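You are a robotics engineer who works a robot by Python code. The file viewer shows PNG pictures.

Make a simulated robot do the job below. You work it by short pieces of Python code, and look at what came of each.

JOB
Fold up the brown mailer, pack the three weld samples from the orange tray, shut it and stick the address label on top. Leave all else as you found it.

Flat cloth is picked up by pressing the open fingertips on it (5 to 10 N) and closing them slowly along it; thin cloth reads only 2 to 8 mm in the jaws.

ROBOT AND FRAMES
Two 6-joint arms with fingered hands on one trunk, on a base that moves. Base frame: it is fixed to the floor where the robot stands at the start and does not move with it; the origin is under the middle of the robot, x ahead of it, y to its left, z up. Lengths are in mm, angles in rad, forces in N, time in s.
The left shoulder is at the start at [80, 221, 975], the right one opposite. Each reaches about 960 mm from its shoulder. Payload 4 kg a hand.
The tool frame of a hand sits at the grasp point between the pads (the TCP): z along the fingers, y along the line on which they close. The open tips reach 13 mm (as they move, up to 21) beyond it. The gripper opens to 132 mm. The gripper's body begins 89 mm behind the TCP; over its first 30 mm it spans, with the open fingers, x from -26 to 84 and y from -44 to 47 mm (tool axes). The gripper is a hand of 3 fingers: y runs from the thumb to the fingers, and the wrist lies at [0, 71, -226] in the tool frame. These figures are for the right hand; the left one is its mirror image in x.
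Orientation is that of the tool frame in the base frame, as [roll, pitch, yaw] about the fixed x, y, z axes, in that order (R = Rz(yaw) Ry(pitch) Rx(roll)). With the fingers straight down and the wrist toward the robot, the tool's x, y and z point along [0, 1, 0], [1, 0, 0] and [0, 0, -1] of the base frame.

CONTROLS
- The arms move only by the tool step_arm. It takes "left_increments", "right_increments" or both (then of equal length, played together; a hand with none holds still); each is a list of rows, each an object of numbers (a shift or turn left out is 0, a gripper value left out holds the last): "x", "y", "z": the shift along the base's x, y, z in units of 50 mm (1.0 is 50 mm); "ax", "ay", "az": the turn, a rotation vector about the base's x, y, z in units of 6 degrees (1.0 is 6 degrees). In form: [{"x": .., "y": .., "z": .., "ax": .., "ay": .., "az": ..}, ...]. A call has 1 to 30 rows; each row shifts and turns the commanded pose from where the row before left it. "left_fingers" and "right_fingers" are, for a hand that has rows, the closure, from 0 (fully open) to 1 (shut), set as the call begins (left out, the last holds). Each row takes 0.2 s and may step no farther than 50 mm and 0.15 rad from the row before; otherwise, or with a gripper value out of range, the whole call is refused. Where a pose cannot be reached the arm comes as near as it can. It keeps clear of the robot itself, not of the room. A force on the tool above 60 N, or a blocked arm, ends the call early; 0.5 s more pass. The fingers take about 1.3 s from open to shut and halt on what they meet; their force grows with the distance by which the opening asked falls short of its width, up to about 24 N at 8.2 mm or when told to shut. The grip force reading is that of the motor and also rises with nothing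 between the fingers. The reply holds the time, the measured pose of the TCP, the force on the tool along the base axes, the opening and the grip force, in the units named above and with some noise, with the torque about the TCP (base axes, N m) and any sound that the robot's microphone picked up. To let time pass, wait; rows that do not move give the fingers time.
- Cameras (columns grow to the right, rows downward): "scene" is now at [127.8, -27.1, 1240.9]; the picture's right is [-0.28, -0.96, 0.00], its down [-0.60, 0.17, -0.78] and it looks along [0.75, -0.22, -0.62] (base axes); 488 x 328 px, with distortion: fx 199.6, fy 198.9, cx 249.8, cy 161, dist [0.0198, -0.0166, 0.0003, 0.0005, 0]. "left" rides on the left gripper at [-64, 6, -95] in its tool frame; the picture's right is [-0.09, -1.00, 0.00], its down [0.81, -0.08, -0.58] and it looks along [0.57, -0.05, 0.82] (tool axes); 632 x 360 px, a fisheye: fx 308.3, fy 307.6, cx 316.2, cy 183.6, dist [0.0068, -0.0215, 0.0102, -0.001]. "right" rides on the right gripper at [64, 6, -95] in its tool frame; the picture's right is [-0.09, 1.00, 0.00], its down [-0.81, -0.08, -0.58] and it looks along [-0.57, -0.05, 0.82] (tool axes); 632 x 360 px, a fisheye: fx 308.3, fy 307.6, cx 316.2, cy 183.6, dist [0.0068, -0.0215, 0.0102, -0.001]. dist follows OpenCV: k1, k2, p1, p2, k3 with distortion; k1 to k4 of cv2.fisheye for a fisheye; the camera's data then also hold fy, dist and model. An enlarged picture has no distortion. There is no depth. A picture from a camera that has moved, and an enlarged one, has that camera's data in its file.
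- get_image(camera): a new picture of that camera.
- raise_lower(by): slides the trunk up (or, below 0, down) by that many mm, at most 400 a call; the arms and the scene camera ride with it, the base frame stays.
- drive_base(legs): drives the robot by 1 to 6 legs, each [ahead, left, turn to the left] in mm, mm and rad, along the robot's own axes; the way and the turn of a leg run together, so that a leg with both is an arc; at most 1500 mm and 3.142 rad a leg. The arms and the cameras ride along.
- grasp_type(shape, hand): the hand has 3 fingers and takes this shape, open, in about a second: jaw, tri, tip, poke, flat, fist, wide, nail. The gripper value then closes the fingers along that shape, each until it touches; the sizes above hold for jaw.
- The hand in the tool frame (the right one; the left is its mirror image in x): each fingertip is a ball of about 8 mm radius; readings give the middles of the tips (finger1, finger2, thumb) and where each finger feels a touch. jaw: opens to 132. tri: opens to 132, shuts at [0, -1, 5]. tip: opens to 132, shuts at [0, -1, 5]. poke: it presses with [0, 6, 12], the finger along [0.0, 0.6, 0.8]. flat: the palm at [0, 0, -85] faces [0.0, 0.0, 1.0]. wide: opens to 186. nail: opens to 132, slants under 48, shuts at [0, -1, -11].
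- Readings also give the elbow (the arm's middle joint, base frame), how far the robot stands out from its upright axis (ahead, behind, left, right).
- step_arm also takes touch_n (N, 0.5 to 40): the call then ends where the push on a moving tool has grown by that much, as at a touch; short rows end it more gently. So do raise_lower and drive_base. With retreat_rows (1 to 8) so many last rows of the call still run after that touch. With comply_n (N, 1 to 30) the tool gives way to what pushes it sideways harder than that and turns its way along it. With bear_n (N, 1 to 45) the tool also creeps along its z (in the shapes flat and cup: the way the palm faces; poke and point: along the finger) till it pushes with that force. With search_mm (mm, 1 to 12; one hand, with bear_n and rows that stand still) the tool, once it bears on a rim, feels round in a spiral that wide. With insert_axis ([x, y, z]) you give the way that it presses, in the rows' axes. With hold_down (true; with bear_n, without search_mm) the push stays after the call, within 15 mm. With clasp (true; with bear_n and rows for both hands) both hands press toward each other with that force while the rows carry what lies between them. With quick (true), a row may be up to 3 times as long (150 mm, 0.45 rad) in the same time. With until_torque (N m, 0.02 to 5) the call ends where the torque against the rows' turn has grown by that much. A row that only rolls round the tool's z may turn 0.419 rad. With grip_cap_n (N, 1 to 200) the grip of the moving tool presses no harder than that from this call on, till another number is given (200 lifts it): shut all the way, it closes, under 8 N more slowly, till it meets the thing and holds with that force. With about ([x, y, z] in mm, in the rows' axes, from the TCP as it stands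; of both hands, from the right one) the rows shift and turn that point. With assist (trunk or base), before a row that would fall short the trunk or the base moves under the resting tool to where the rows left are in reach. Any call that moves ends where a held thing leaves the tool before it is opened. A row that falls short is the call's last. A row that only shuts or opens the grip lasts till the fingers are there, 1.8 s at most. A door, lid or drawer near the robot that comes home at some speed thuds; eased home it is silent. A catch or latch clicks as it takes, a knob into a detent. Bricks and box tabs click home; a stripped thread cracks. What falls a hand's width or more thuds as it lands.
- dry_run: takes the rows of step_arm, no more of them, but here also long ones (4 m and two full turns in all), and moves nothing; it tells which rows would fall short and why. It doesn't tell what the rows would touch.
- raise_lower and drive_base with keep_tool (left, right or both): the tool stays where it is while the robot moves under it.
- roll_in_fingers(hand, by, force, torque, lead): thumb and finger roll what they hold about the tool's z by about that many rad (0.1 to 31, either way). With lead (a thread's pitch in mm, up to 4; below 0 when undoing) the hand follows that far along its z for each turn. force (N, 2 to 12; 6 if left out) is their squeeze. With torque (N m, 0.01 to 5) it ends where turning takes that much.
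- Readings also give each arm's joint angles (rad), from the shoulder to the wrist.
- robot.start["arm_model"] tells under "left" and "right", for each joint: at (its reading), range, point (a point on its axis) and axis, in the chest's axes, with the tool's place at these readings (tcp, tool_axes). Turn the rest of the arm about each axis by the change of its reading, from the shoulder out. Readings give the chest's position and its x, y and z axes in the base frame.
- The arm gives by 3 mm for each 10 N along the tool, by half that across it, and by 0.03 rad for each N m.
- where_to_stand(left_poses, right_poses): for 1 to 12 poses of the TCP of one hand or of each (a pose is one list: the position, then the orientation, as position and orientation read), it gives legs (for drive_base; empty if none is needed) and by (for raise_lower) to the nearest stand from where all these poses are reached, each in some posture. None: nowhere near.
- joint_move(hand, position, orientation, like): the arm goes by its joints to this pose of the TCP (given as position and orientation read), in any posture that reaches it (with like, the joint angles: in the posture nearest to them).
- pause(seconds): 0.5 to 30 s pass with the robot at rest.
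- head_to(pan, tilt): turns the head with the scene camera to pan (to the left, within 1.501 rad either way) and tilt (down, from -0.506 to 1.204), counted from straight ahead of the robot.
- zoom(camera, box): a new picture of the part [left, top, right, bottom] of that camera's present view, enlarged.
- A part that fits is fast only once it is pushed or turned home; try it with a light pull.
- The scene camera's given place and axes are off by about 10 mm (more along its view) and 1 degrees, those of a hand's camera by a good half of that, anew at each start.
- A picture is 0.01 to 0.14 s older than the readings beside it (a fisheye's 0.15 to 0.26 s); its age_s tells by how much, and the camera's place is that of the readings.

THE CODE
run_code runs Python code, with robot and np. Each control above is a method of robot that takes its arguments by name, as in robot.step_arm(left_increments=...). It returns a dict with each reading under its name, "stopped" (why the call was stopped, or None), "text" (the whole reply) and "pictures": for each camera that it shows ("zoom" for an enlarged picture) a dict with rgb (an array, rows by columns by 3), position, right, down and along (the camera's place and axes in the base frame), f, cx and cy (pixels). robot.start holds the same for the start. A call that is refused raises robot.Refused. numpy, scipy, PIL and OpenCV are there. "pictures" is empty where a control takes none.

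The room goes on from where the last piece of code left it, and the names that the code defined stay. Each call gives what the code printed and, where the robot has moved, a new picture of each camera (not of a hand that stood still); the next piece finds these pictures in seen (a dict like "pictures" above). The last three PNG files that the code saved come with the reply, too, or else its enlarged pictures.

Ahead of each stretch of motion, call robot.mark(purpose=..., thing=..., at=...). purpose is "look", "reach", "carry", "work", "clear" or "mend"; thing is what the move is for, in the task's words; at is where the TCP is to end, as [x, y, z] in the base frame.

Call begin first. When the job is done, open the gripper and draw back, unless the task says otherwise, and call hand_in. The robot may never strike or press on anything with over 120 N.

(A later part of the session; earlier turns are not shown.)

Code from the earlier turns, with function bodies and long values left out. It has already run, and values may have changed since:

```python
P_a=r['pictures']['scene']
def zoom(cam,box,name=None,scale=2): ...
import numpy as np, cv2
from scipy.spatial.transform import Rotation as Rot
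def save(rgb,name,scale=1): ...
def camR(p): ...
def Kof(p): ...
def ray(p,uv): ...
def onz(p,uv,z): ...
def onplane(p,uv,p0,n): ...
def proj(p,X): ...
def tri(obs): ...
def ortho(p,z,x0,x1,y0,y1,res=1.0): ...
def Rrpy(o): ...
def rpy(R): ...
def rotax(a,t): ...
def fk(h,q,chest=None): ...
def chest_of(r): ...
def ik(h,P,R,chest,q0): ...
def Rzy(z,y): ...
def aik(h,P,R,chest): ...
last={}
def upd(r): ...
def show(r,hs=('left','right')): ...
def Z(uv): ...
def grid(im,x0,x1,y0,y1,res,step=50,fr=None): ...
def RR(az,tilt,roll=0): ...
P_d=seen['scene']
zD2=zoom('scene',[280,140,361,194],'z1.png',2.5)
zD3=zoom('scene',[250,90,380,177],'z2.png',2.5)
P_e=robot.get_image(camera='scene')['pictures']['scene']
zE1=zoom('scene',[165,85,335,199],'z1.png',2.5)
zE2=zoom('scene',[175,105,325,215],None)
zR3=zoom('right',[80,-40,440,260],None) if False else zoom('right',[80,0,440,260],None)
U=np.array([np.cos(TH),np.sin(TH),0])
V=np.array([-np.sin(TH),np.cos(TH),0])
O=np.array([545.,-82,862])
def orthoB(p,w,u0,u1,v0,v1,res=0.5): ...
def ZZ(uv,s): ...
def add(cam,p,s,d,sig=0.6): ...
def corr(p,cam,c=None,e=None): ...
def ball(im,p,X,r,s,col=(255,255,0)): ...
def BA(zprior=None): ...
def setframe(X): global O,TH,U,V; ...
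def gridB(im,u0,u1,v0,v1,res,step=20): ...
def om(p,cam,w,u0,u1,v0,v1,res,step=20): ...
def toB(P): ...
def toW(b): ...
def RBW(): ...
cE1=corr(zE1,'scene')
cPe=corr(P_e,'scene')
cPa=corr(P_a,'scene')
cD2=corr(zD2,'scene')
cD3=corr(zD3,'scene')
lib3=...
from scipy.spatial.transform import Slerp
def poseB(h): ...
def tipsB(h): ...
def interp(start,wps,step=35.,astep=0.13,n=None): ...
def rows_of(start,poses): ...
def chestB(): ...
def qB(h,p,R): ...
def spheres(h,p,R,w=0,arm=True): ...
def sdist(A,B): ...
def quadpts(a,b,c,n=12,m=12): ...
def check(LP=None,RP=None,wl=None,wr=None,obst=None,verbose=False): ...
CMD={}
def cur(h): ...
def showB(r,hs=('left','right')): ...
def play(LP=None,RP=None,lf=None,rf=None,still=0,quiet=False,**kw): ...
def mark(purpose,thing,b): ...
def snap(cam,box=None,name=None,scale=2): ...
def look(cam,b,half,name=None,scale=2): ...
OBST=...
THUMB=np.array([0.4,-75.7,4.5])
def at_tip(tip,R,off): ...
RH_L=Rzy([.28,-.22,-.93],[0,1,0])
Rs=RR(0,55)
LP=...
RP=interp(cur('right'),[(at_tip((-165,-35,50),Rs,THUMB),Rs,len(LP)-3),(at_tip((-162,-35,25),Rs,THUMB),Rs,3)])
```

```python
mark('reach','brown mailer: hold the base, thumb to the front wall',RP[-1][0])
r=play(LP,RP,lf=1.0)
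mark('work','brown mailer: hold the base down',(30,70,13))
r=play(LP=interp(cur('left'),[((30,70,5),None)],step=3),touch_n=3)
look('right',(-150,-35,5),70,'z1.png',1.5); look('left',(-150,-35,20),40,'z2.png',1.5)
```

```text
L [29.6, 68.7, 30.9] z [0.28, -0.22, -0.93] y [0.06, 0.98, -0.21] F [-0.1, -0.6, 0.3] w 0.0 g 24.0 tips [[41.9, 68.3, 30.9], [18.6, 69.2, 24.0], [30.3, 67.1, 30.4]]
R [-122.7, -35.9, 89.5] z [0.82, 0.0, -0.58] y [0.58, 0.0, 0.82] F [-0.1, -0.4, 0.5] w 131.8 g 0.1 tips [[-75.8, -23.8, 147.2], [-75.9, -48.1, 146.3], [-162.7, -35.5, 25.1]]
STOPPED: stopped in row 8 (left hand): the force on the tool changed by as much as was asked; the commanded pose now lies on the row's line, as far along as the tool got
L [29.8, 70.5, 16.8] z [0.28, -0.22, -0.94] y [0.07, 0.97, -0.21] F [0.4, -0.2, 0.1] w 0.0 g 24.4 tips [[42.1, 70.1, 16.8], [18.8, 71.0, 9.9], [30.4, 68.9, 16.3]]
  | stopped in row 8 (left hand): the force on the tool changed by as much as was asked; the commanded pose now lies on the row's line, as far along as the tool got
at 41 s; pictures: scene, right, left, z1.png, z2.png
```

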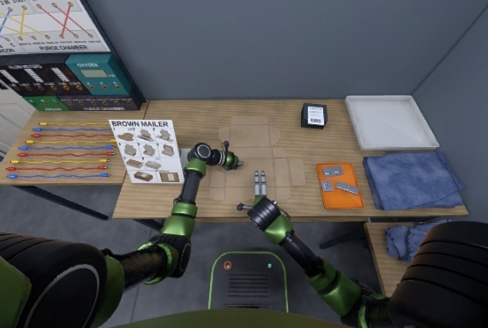

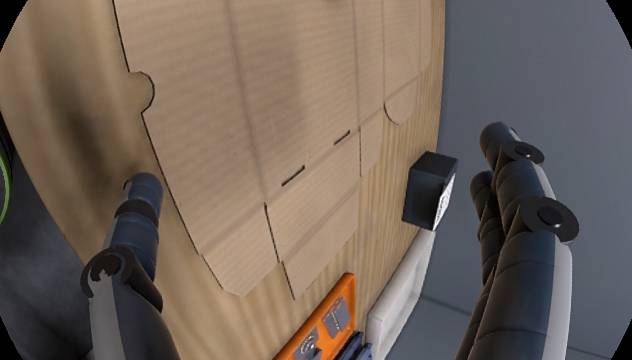

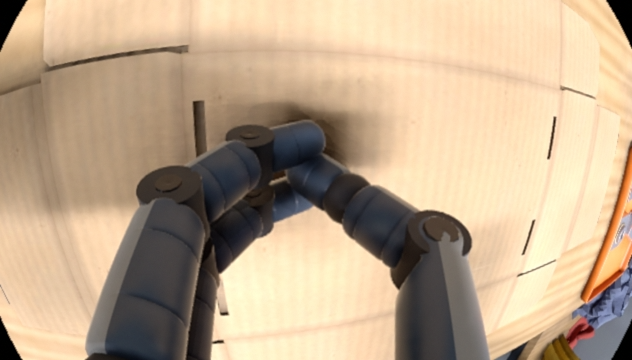

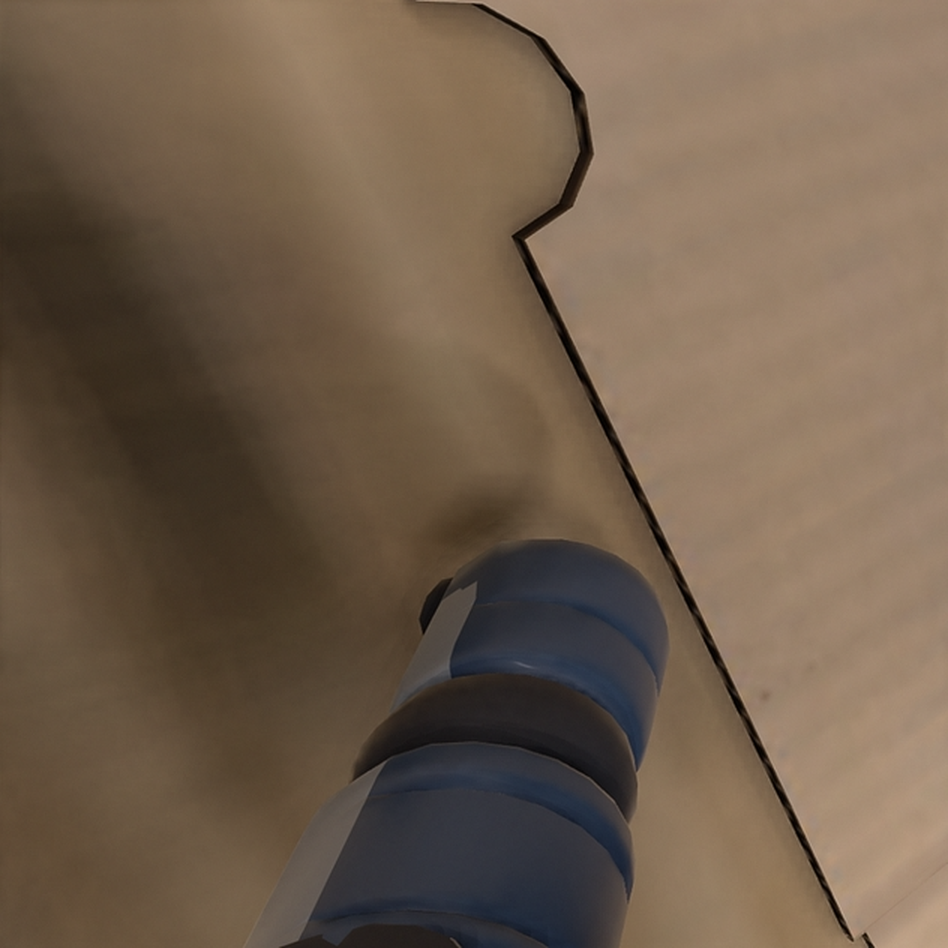

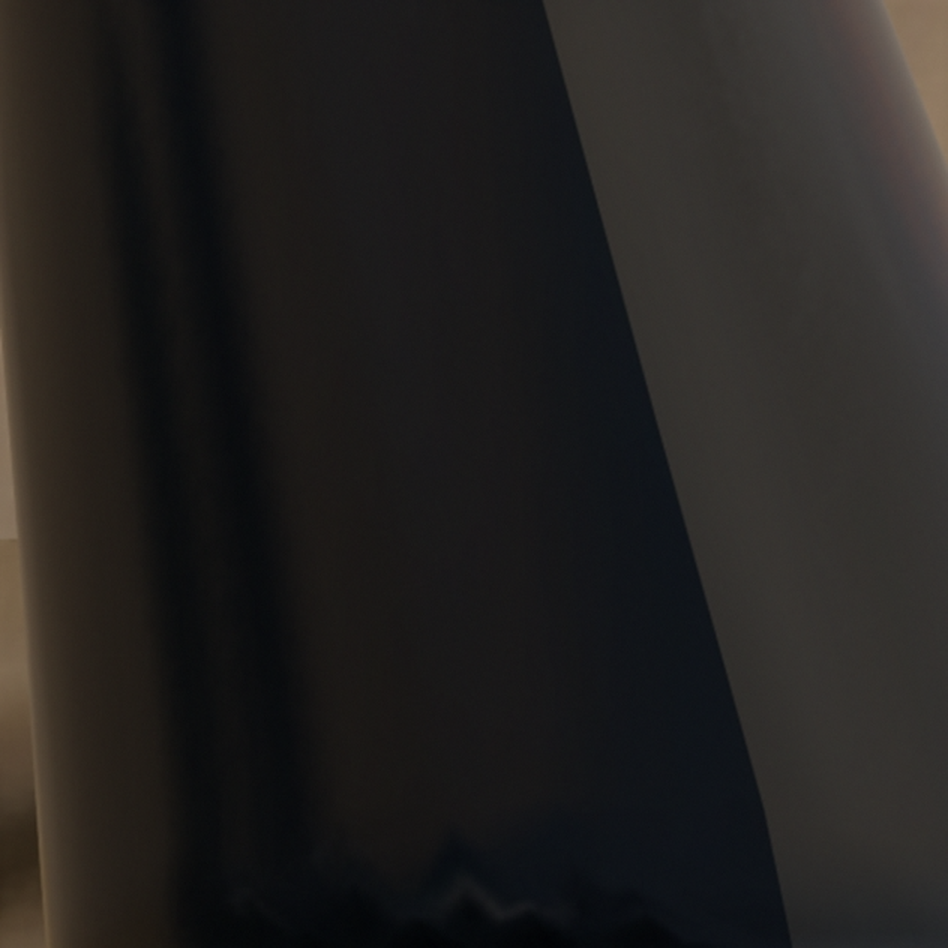

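```python
r=robot.step_arm(left_increments=[{},{},{},{},{}],bear_n=10,hold_down=True,insert_axis=[0,0,-1]); showB(r,('left',)); CMD.pop('left',None)
mark('reach','brown mailer: front wall edge',at_tip((-156,-35,7),Rs,THUMB))
r=play(RP=interp(cur('right'),[(at_tip((-157,-35,14),Rs,THUMB),Rs)],step=4)+interp((at_tip((-157,-35,14),Rs,THUMB),Rs),[(at_tip((-157,-35,2),Rs,THUMB),Rs)],step=1.5),touch_n=2.5)
showB(r,('left',))
look('right',(-150,-35,5),50,'z1.png',1.5)
```

```text
L [29.1, 71.3, 14.1] z [0.28, -0.22, -0.93] y [0.06, 0.97, -0.21] F [0.3, 3.7, 9.5] w 0.0 g 24.3 tips [[41.4, 70.9, 14.1], [19.0, 71.4, 7.9], [29.8, 69.7, 13.6]]
  | left_mean force: [-1.02, 2.25, 7.62]
  | left_still pressing with: 10
  | right_mean force: [0.13, -0.08, 0.04]
STOPPED: stopped in row 12 (right hand): the force on the tool changed by as much as was asked; the commanded pose now lies on the row's line, as far along as the tool got
R [-117.7, -35.2, 70.9] z [0.82, 0.0, -0.57] y [0.57, 0.0, 0.82] F [-0.1, -0.2, -0.5] w 131.6 g 0.0 tips [[-70.9, -22.9, 128.7], [-71.0, -47.2, 127.8], [-157.5, -34.9, 6.4]]
  | left_still pressing with: 10
  | stopped in row 12 (right hand): the force on the tool changed by as much as was asked; the commanded pose now lies on the row's line, as far along as the tool got
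STOPPED: stopped in row 12 (right hand): the force on the tool changed by as much as was asked; the commanded pose now lies on the row's line, as far along as the tool got
L [29.1, 71.3, 14.1] z [0.28, -0.22, -0.93] y [0.06, 0.97, -0.21] F [0.1, 3.2, 9.7] w 0.0 g 23.8 tips [[41.4, 70.9, 14.2], [19.0, 71.4, 7.9], [29.8, 69.7, 13.6]]
  | left_still pressing with: 10
  | stopped in row 12 (right hand): the force on the tool changed by as much as was asked; the commanded pose now lies on the row's line, as far along as the tool got
at 45 s; pictures: scene, right, z1.png
```

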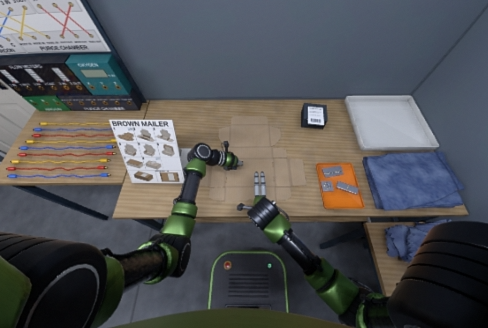

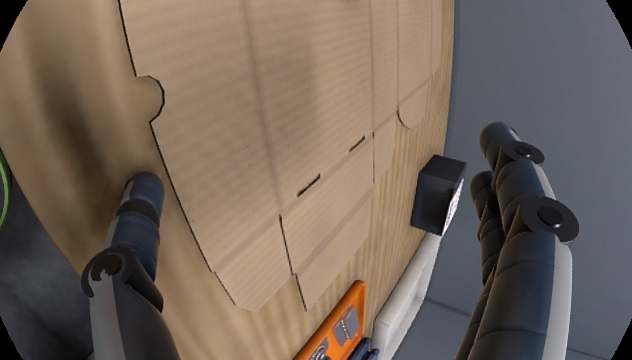

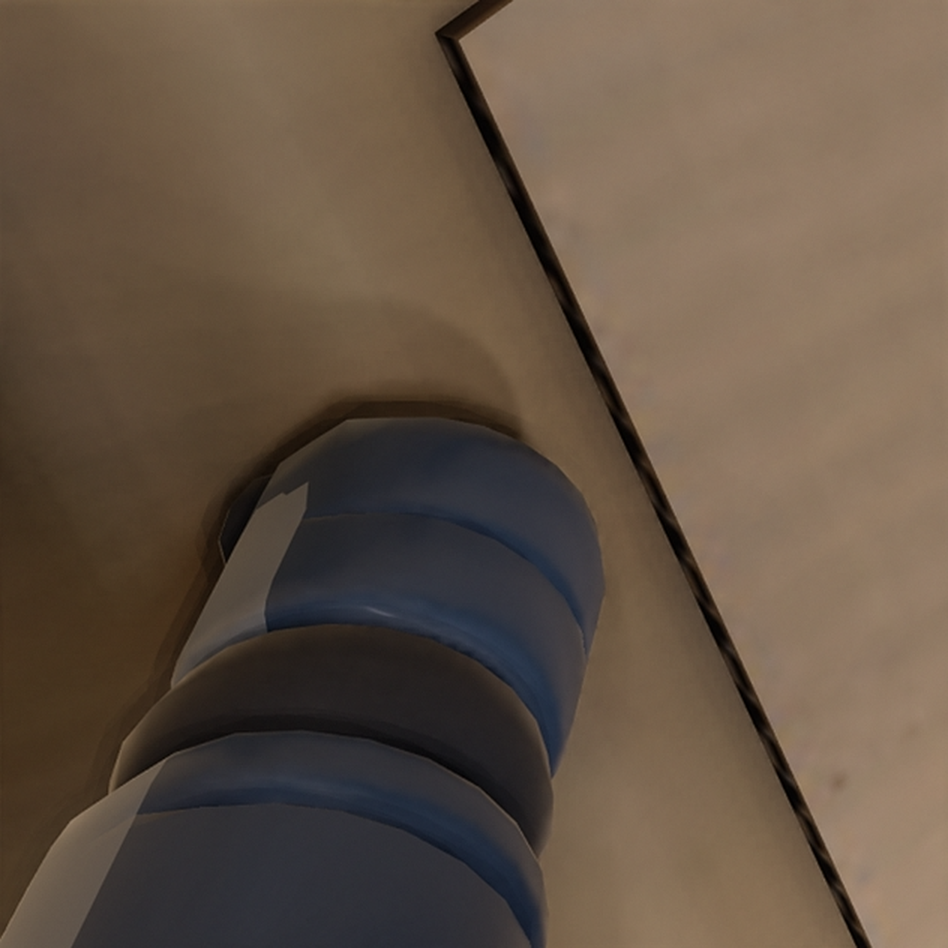

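```python
mark('work','brown mailer: nail under the front wall',at_tip((-140,-35,6),Rs,THUMB))
p,R=cur('right')
r=play(RP=interp(cur('right'),[(p+[3,0,-0.3],R),(p+[17,0,-0.3],R)],step=1.5),touch_n=4,still=0)
print(r['text'])
look('right',(-145,-35,5),50,'z1.png',1.5)
```

```text
STOPPED: stopped in row 13 (right hand): the force on the tool changed by as much as was asked; the commanded pose now lies on the row's line, as far along as the tool got
R [-102.7, -36.9, 71.4] z [0.82, -0.0, -0.58] y [0.58, 0.0, 0.82] F [-1.0, 0.2, 1.9] w 132.1 g 0.0 tips [[-55.6, -24.8, 129.0], [-55.8, -49.1, 128.1], [-142.0, -36.9, 7.1]]
  | left_still pressing with: 10
  | right_touch: [-, -, [-0.2, -80.3, 11.0]]
  | stopped in row 13 (right hand): the force on the tool changed by as much as was asked; the commanded pose now lies on the row's line, as far along as the tool got
clock: 48.5
left_position: [559.7, -9.3, 867.3]
left_orientation: [-2.916, 0.291, -2.933]
left_contact_force: [0.0, 2.1, 9.2]
left_still pressing with: 10
left_ft_torque: [0.0, 0.15, -0.03]
left_gripper_width: 0.0
left_grasp_force: 23.6
left_shape: jaw
left_fingertips: [[-11.8, 0.4, 3.5], [11.5, 0.8, 3.0], [-0.5, -1.4, 1.0]]
left_joint angles: [-0.091, 0.086, 0.0, 1.473, 0.93, -1.306, 1.391]
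left_elbow: [138.3, 58.6, 1105.8]
right_position: [453.3, -142.4, 924.6]
right_orientation: [2.188, 0.001, 1.779]
right_contact_force: [-1.0, 0.0, 1.9]
right_ft_torque: [-0.05, 0.11, 0.02]
right_gripper_width: 132.1
right_grasp_force: 0.0
right_shape: nail
right_fingertips: [[12.1, 74.2, 5.1], [-12.2, 73.4, 5.5], [0.0, -75.2, 5.2]]
right_touch: [-, -, [-0.2, -80.3, 11.0]]
right_joint angles: [-0.728, -0.314, 0.0, 2.014, -0.168, -1.503, 0.707]
right_elbow: [104.4, -443.4, 1109.2]
right joints allow a turn about the tool's z of: [1.92, -4.189]
trunk travel left (down, up): [-728.0, 112.0]
robot x, y, heading: [34.1, -181.8, 0.185]
stands out: [603.0, 290.0, 299.0, 347.0]
chest position: [33.0, -181.4, 1475.1]
chest axes: [[0.9813, 0.1927, -0.0005], [-0.1927, 0.9813, -0.0003], [0.0005, 0.0004, 1.0]]
head pan, tilt: [-0.002, 1.049]
stops so far: 1
stopped in row 13 (right hand): the force on the tool changed by as much as was asked; the commanded pose now lies on the row's line, as far along as the tool got
at 49 s; pictures: scene, right, z1.png
```

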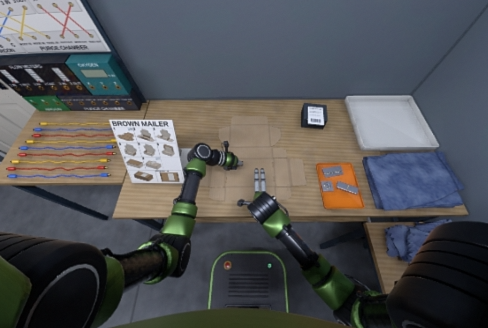

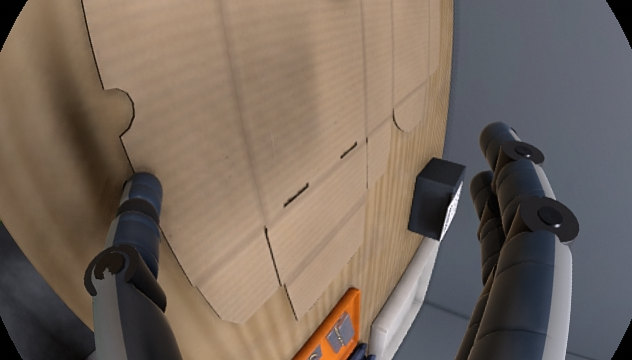

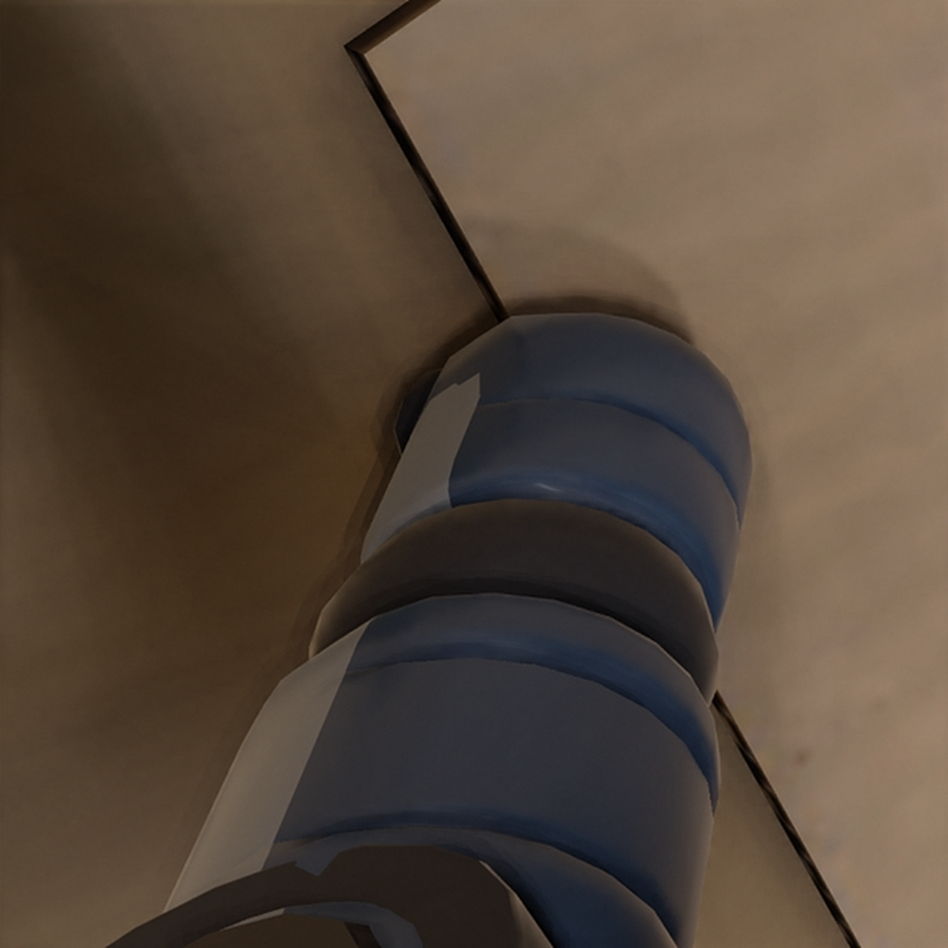

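```python
mark('mend','brown mailer: front wall edge',(-135,-35,35))
Rs2=RR(0,30)
RP=interp(cur('right'),[(cur('right')[0]+[-4,0,10],None),((-135,-35,40),Rs2,6)])
check(None,RP,wr=44)
r=play(RP=RP,rf=1-40/132.); print(r['right_fingertips'],r['right_joint angles'])
PRn=snap('right',None,'a.png',2)
zn=snap('right',[180,60,440,300],'z1.png',1.5)
```

```text
min: jointL 69 jointR 11 | hands 95 | obstL 67 obstR 258 | lowL -3 lowR 12 at [0, 6, 0, 0, 6, 0, 6] of 7
R [-133.8, -33.3, 41.4] z [0.51, 0.01, -0.86] y [0.86, -0.0, 0.51] F [0.0, -0.3, 0.8] w 39.2 g 0.0 tips [[-115.8, -21.3, 64.7], [-116.1, -45.6, 64.5], [-164.9, -33.6, 37.2]]
  | left_still pressing with: 10
[[12.1, 27.3, -10.8], [-12.2, 27.0, -10.9], [-0.3, -28.9, -12.2]] [-0.611, -0.188, 0.0, 1.939, 0.101, -1.881, 0.618]
at 51 s; pictures: scene, right, a.png, z1.png
```

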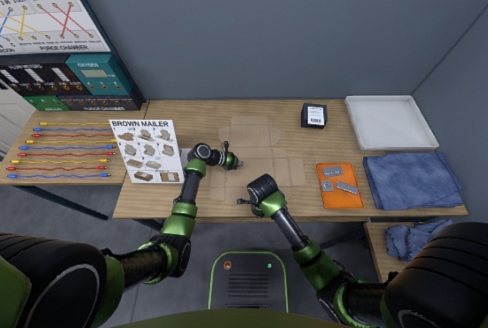

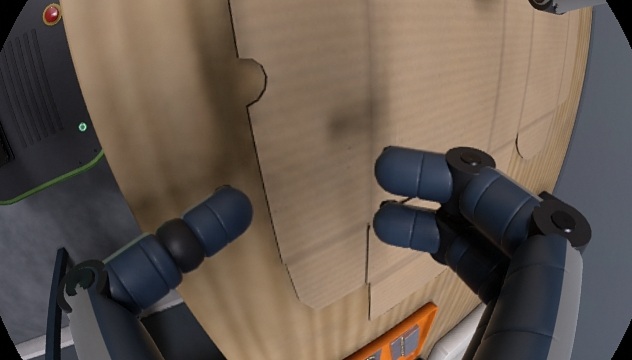

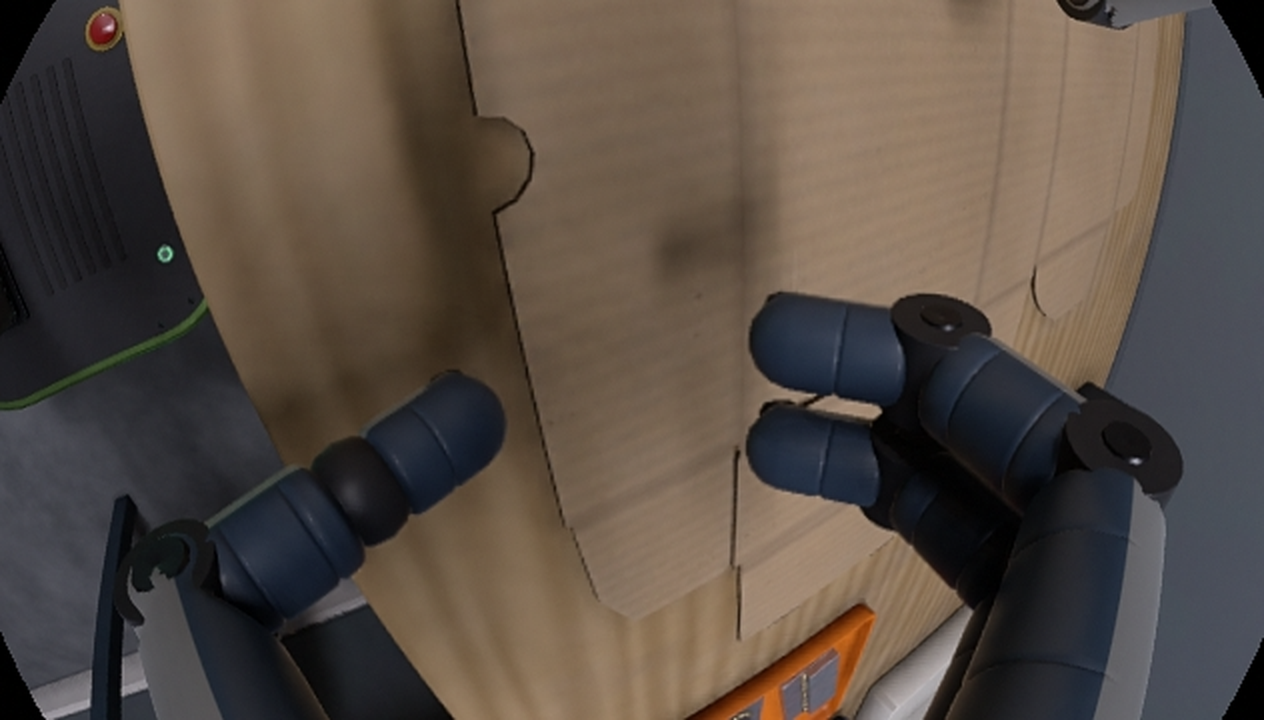

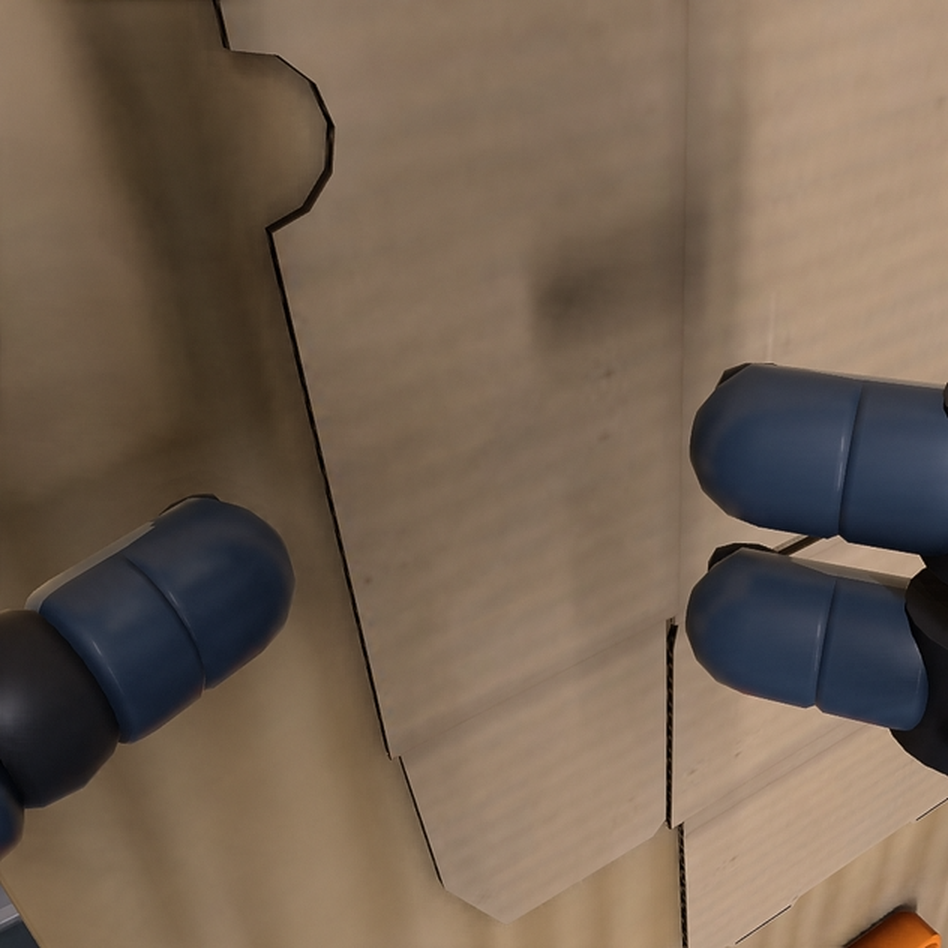

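```python
def toolpts(p,uv,x,h='right',pose=None):
    P=np.array(last[h+'_position']); R=Rrpy(last[h+'_orientation'])
    if pose is not None: P,R=pose
    return (onplane(p,uv,P+R[:,0]*x,R[:,0])-P)@R
print('f1 tip',toolpts(PRn,ZZ([(797,342)],2),12).round(1),'f1 DIP cap',toolpts(PRn,ZZ([(938,318)],2),22).round(1),'PIP cap',toolpts(PRn,ZZ([(1124,443)],2),23).round(1))
print('f1 axis',toolpts(PRn,ZZ([(797,342),(842,350),(895,358)],2),12).round(1))
print('thumb axis',toolpts(PRn,ZZ([(460,418),(432,440),(395,470),(360,490),(300,530),(240,570)],2),0).round(1))
print('thumb nail',toolpts(zn,ZZ([(215,497),(195,495),(165,512)],1.5),3).round(1),'f1 nail',toolpts(zn,ZZ([(720,380),(745,364),(770,364)],1.5),15).round(1))
ps=(np.array([448.8,-198.7,999.9]),Rrpy([2.269,0,1.773])); cz=corr(zR3,'right')
print('open thumb axis',toolpts(cz,ZZ([(305,668),(295,705),(285,745),(250,800)],1.5),0,pose=ps).round(1))
pl=snap('left',None,'a.png',2); print(proj(pl,toW(tipsB('right'))))
look('left',(-130,-35,55),45,'z1.png',1.5)
```

```text
f1 tip [[ 12.   27.  -15.2]] f1 DIP cap [[ 22.   44.8 -26.6]] PIP cap [[ 23.   57.2 -56.5]]
f1 axis [[ 12.   27.  -15.2]
 [ 12.   33.6 -18.3]
 [ 12.   41.5 -21.5]]
thumb axis [[  0.  -30.6 -13.9]
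 [  0.  -34.5 -19.6]
 [ -0.  -39.3 -26.9]
 [ -0.  -44.3 -31.5]
 [  0.  -52.4 -40.6]
 [ -0.  -60.6 -49.5]]
thumb nail [[  3.  -32.1  -4. ]
 [  3.  -34.6  -3.3]
 [  3.  -37.2  -6.3]] f1 nail [[15.  23.5 -7. ]
 [15.  26.6 -4. ]
 [15.  29.1 -4.4]]
open thumb axis [[ -0.  -72.7  -0.5]
 [ -0.  -68.1 -12.5]
 [  0.  -63.8 -23.4]
 [ -0.  -62.6 -35.4]]
[[466.38957036 407.05891922]
 [493.03408551 392.85902686]
 [440.73303212 406.40123031]]
at 51 s; pictures: a.png, z1.png
```

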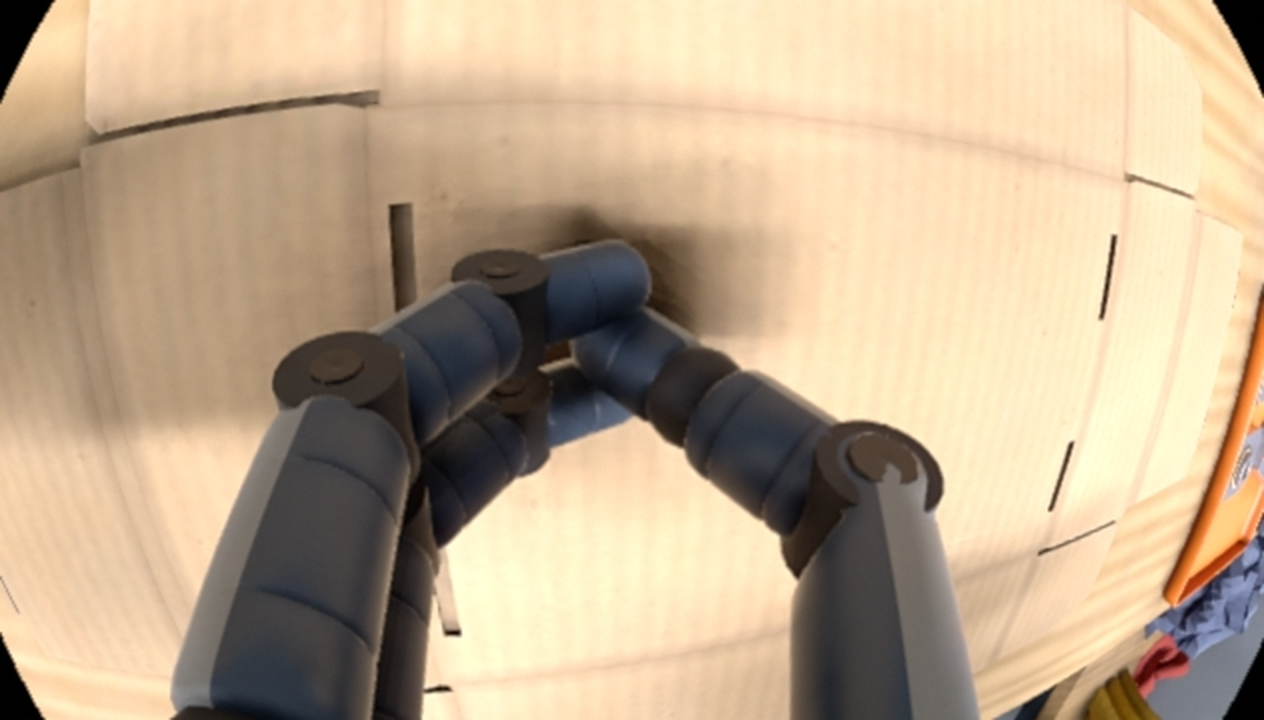

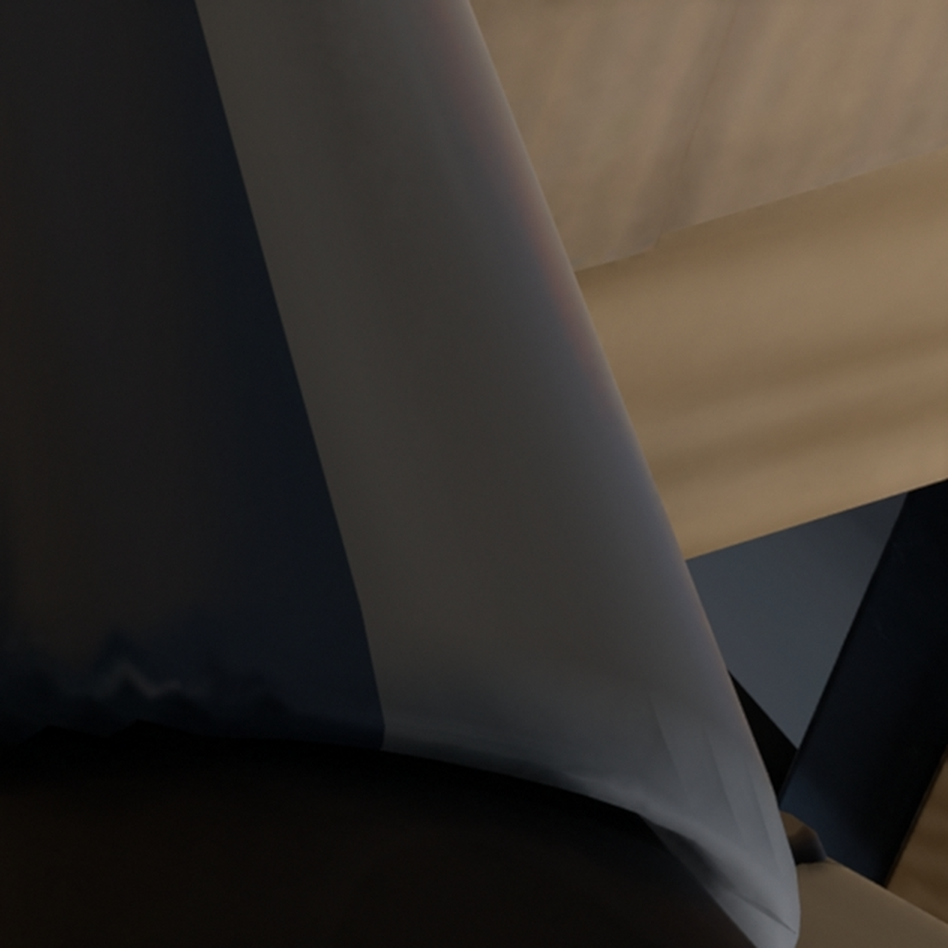

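```python
TN=np.array([-0.3,-28.9,-12.2]); Rs2=RR(0,25)
mark('reach','brown mailer: front wall edge',at_tip((-156,-35,7),Rs2,TN))
a=(at_tip((-156,-35,14),Rs2,TN),Rs2)
RP=interp(cur('right'),[a],step=5)+interp(a,[(at_tip((-156,-35,3),Rs2,TN),Rs2)],step=1.2)
check(None,RP,wr=40)
r=play(RP=RP,touch_n=2.5)
p,R=cur('right')
r=play(RP=[(p+[0,0,-0.8],R)],still=2); print(r['right_fingertips'])
look('right',(-150,-35,3),50,'z1.png',1.5)
```

```text
min: jointL 69 jointR 9 | hands 113 | obstL 67 obstR 256 | lowL -3 lowR -20 at [0, 5, 5, 0, 15, 0, 15] of 16
STOPPED: stopped in row 16 (right hand): the force on the tool changed by as much as was asked; the commanded pose now lies on the row's line, as far along as the tool got
R [-123.1, -33.5, 7.4] z [0.43, 0.0, -0.9] y [0.9, 0.0, 0.43] F [1.0, 0.2, 2.4] w 40.1 g 0.2 tips [[-103.0, -21.6, 29.6], [-102.6, -45.0, 29.5], [-154.5, -33.9, 6.1]]
  | left_still pressing with: 10
  | right_touch: [-, -, [-2.7, -29.2, -0.9]]
  | stopped in row 16 (right hand): the force on the tool changed by as much as was asked; the commanded pose now lies on the row's line, as far along as the tool got
R [-123.5, -33.2, 8.2] z [0.43, 0.0, -0.9] y [0.9, 0.0, 0.43] F [0.6, 0.3, 3.1] w 39.6 g 0.2 tips [[-103.4, -21.4, 30.4], [-102.9, -44.8, 30.3], [-153.8, -33.2, 7.0]]
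  | left_mean force: [-0.34, 2.63, 9.49]
  | left_still pressing with: 10
  | right_mean force: [0.97, -0.74, 3.39]
  | right_touch: [-, -, [-2.4, -28.6, -1.1]]
[[11.9, 27.7, -11.4], [-11.5, 28.0, -11.2], [0.1, -27.9, -11.8]]
at 55 s; pictures: scene, right, z1.png
```

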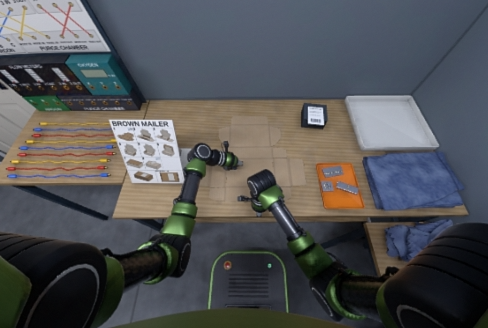

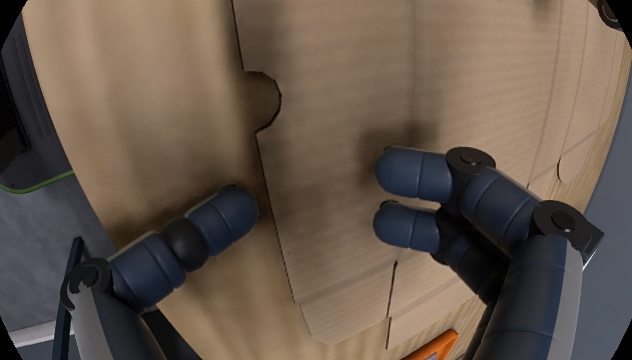

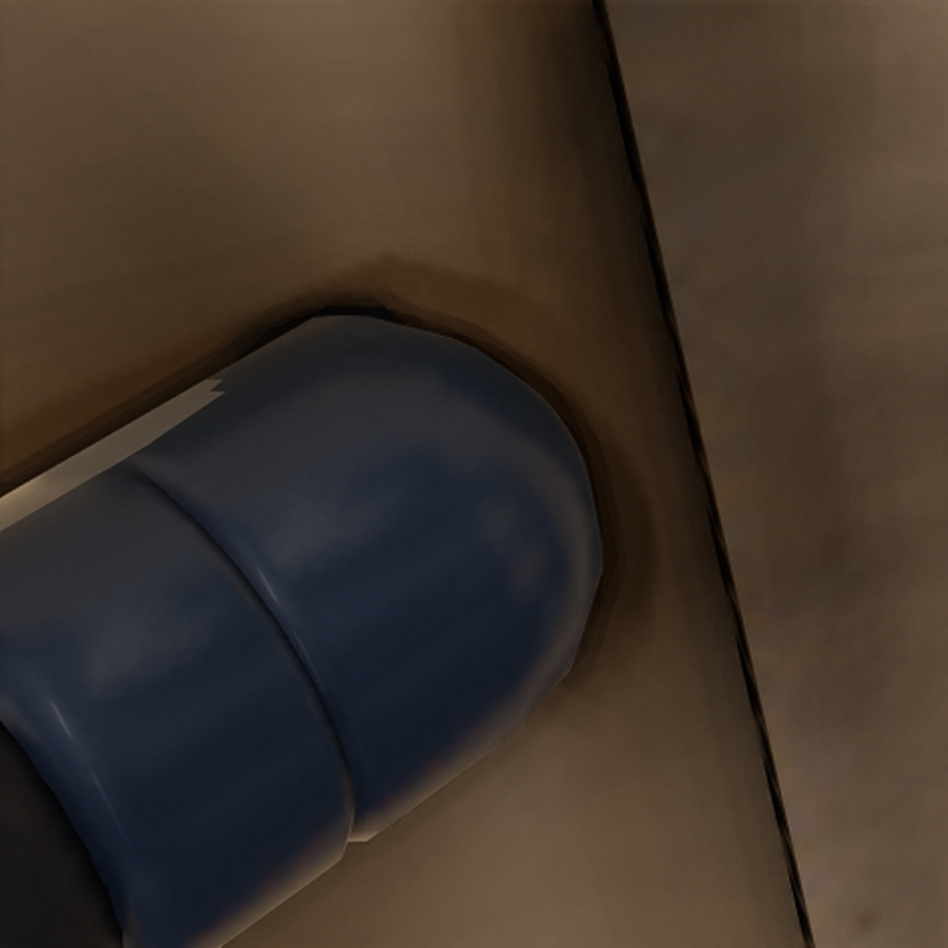

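```python
mark('work','brown mailer: nail under the front wall',at_tip((-143,-35,7),Rs2,TN))
p,R=cur('right')
r=play(RP=interp(cur('right'),[(p+[11,0,0],R)],step=1.0),touch_n=5,still=0); print(r['right_fingertips'])
look('right',(-142,-35,3),70,'z1.png',1.5)
```

```text
STOPPED: stopped in row 11 (right hand): the force on the tool changed by as much as was asked; the commanded pose now lies on the row's line, as far along as the tool got
R [-114.2, -32.9, 7.2] z [0.42, 0.01, -0.91] y [0.91, 0.0, 0.42] F [0.4, -0.8, 4.1] w 39.6 g 0.1 tips [[-94.0, -21.1, 29.3], [-93.5, -44.5, 29.1], [-146.1, -32.7, 6.1]]
  | left_still pressing with: 10
  | right_touch: [-, -, [-1.7, -28.2, -0.7]]
  | stopped in row 11 (right hand): the force on the tool changed by as much as was asked; the commanded pose now lies on the row's line, as far along as the tool got
[[11.9, 27.7, -11.4], [-11.5, 28.0, -11.2], [0.4, -29.4, -12.4]]
at 58 s; pictures: scene, right, z1.png
```

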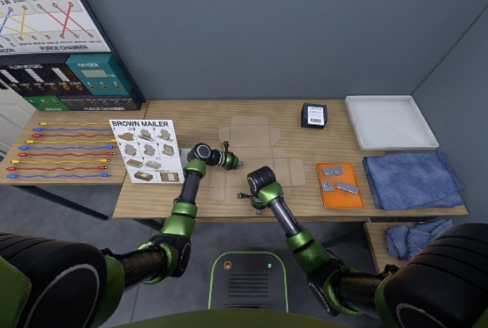

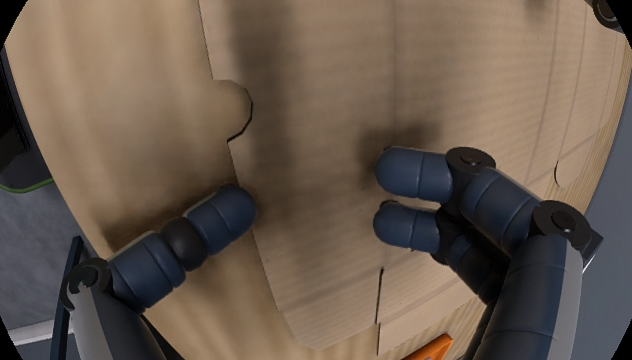

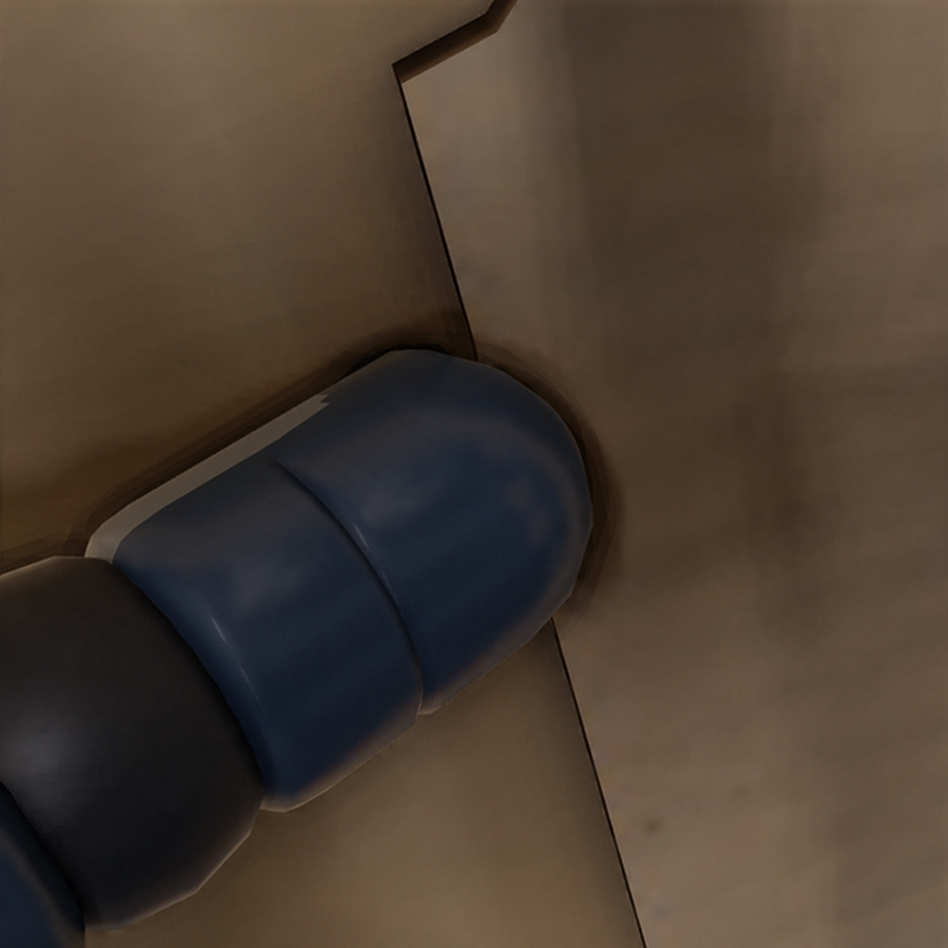

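```python
mark('work','brown mailer: lift the front wall',at_tip((-143,-35,19),Rs2,TN))
p,R=cur('right')
r=play(RP=[(p+[1.0,0,-0.5],R),(p+[2.2,0,-0.5],R)],still=2); print(r['right_fingertips'])
RP=[(p+[2.2+67*(1-np.cos(np.arcsin(h/67))),0,h],R) for h in (1,2.5,4,6,8,10,12)]
r=play(RP=RP,still=2); print(r['right_fingertips'])
look('right',(-142,-35,12),70,'z1.png',1.5)
```

```text
R [-113.0, -32.7, 8.4] z [0.42, 0.01, -0.91] y [0.91, 0.0, 0.42] F [-2.8, -0.9, 7.3] w 40.8 g 0.2 tips [[-92.7, -20.8, 30.5], [-92.3, -44.2, 30.4], [-144.8, -33.2, 6.7]]
  | left_mean force: [0.18, 3.05, 10.31]
  | left_still pressing with: 10
  | right_mean force: [-3.2, -1.41, 7.32]
  | right_touch: [-, -, [-2.2, -29.4, -1.5]]
[[11.9, 27.7, -11.4], [-11.5, 28.0, -11.2], [-0.4, -29.6, -11.9]]
R [-111.5, -33.3, 17.8] z [0.43, 0.01, -0.9] y [0.9, 0.0, 0.43] F [-0.4, 1.0, -0.1] w 39.9 g 0.0 tips [[-91.3, -21.5, 40.0], [-90.9, -44.9, 39.9], [-143.0, -32.7, 15.7]]
  | left_mean force: [-0.04, 2.89, 10.71]
  | left_still pressing with: 10
  | right_mean force: [-0.08, -0.03, 0.09]
[[11.9, 27.7, -11.4], [-11.5, 28.0, -11.2], [0.7, -29.4, -11.6]]
at 61 s; pictures: scene, right, z1.png
```

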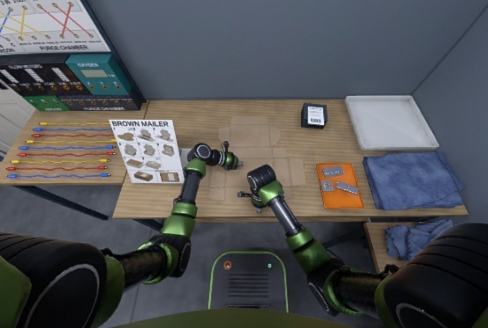

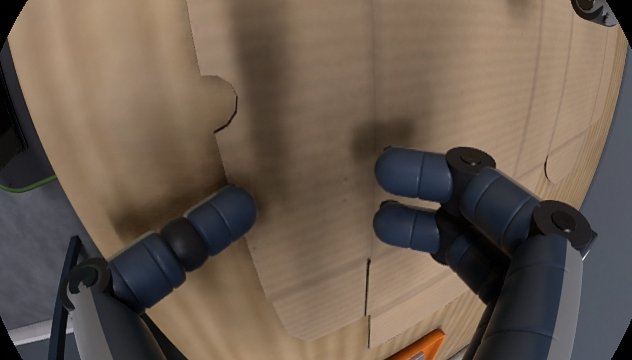

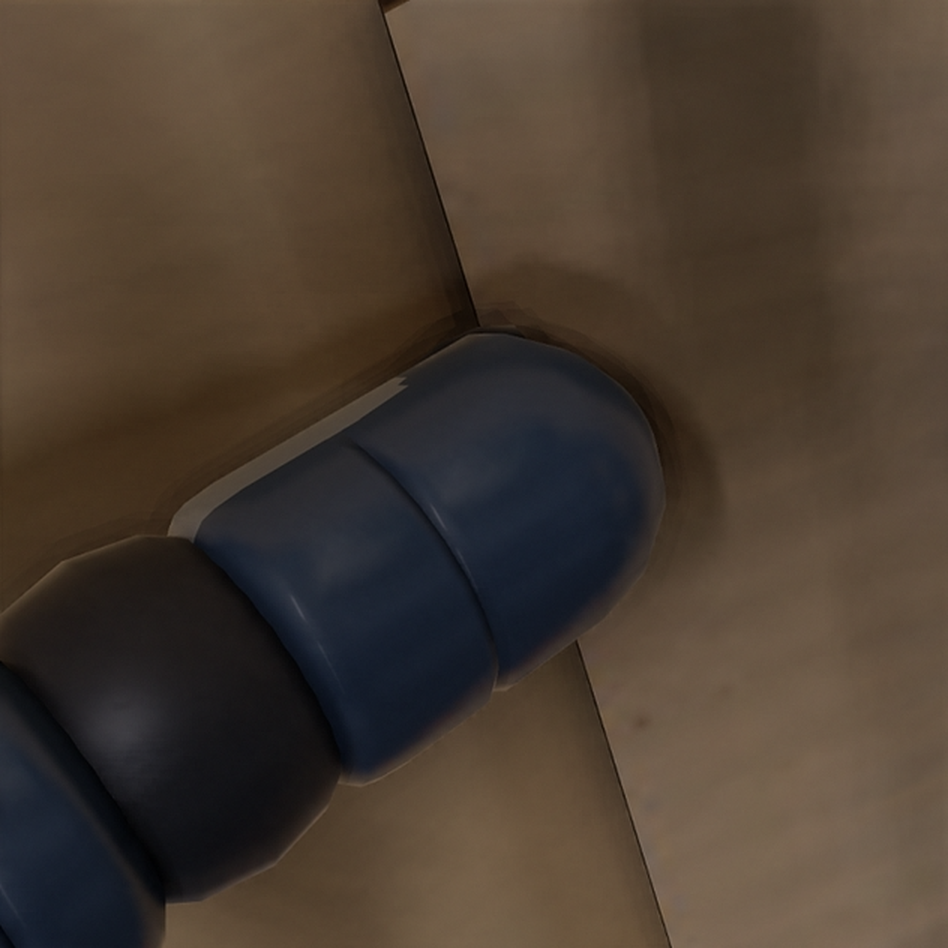

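```python
Rs3=RR(0,40)
mark('mend','brown mailer: nail under the front wall',at_tip((-148,-35,6),Rs3,TN))
a=(at_tip((-154,-35,11),Rs3,TN),Rs3)
RP=interp(cur('right'),[(at_tip((-154,-35,15),Rs3,TN),Rs3,4),a],step=5)+interp(a,[(at_tip((-154,-35,2),Rs3,TN),Rs3)],step=1.0)
r=play(RP=RP,touch_n=2.0)
p,R=cur('right')
r=play(RP=interp(cur('right'),[(p+[12,0,-0.2],R)],step=1.0),touch_n=3.5); print(r['right_fingertips'])
r=robot.pause(seconds=0.5); showB(r,('right',))
look('right',(-142,-35,3),70,'z1.png',1.5)
```

```text
STOPPED: stopped in row 13 (right hand): the force on the tool changed by as much as was asked; the commanded pose now lies on the row's line, as far along as the tool got
R [-123.6, -34.9, 15.8] z [0.64, -0.0, -0.77] y [0.77, 0.0, 0.64] F [0.7, -1.0, 1.7] w 40.0 g 0.1 tips [[-109.6, -23.0, 42.3], [-109.3, -46.4, 42.4], [-153.5, -34.2, 5.8]]
  | left_still pressing with: 10
  | right_touch: [-, -, [0.1, -34.9, -5.2]]
  | stopped in row 13 (right hand): the force on the tool changed by as much as was asked; the commanded pose now lies on the row's line, as far along as the tool got
STOPPED: stopped in row 3 (right hand): the force on the tool changed by as much as was asked; the commanded pose now lies on the row's line, as far along as the tool got
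R [-123.7, -34.8, 16.1] z [0.65, -0.01, -0.76] y [0.76, -0.0, 0.65] F [1.2, 0.9, 1.9] w 39.5 g 0.0 tips [[-110.0, -22.8, 42.7], [-109.7, -46.2, 42.9], [-153.6, -34.0, 5.9]]
  | left_still pressing with: 10
  | right_touch: [-, -, [-0.5, -34.7, -4.9]]
  | stopped in row 3 (right hand): the force on the tool changed by as much as was asked; the commanded pose now lies on the row's line, as far along as the tool got
[[11.9, 27.7, -11.4], [-11.5, 28.0, -11.2], [0.7, -29.4, -11.6]]
R [-123.3, -35.0, 15.8] z [0.65, -0.0, -0.76] y [0.76, -0.0, 0.65] F [-0.7, 1.2, 2.5] w 40.8 g 0.0 tips [[-109.6, -23.1, 42.5], [-109.3, -46.5, 42.6], [-153.1, -34.2, 5.5]]
  | left_mean force: [-0.25, 2.69, 10.34]
  | left_still pressing with: 10
  | right_mean force: [0.63, 0.73, 2.24]
  | right_touch: [-, -, [-0.6, -35.6, -6.4]]
at 66 s; pictures: scene, right, z1.png
```

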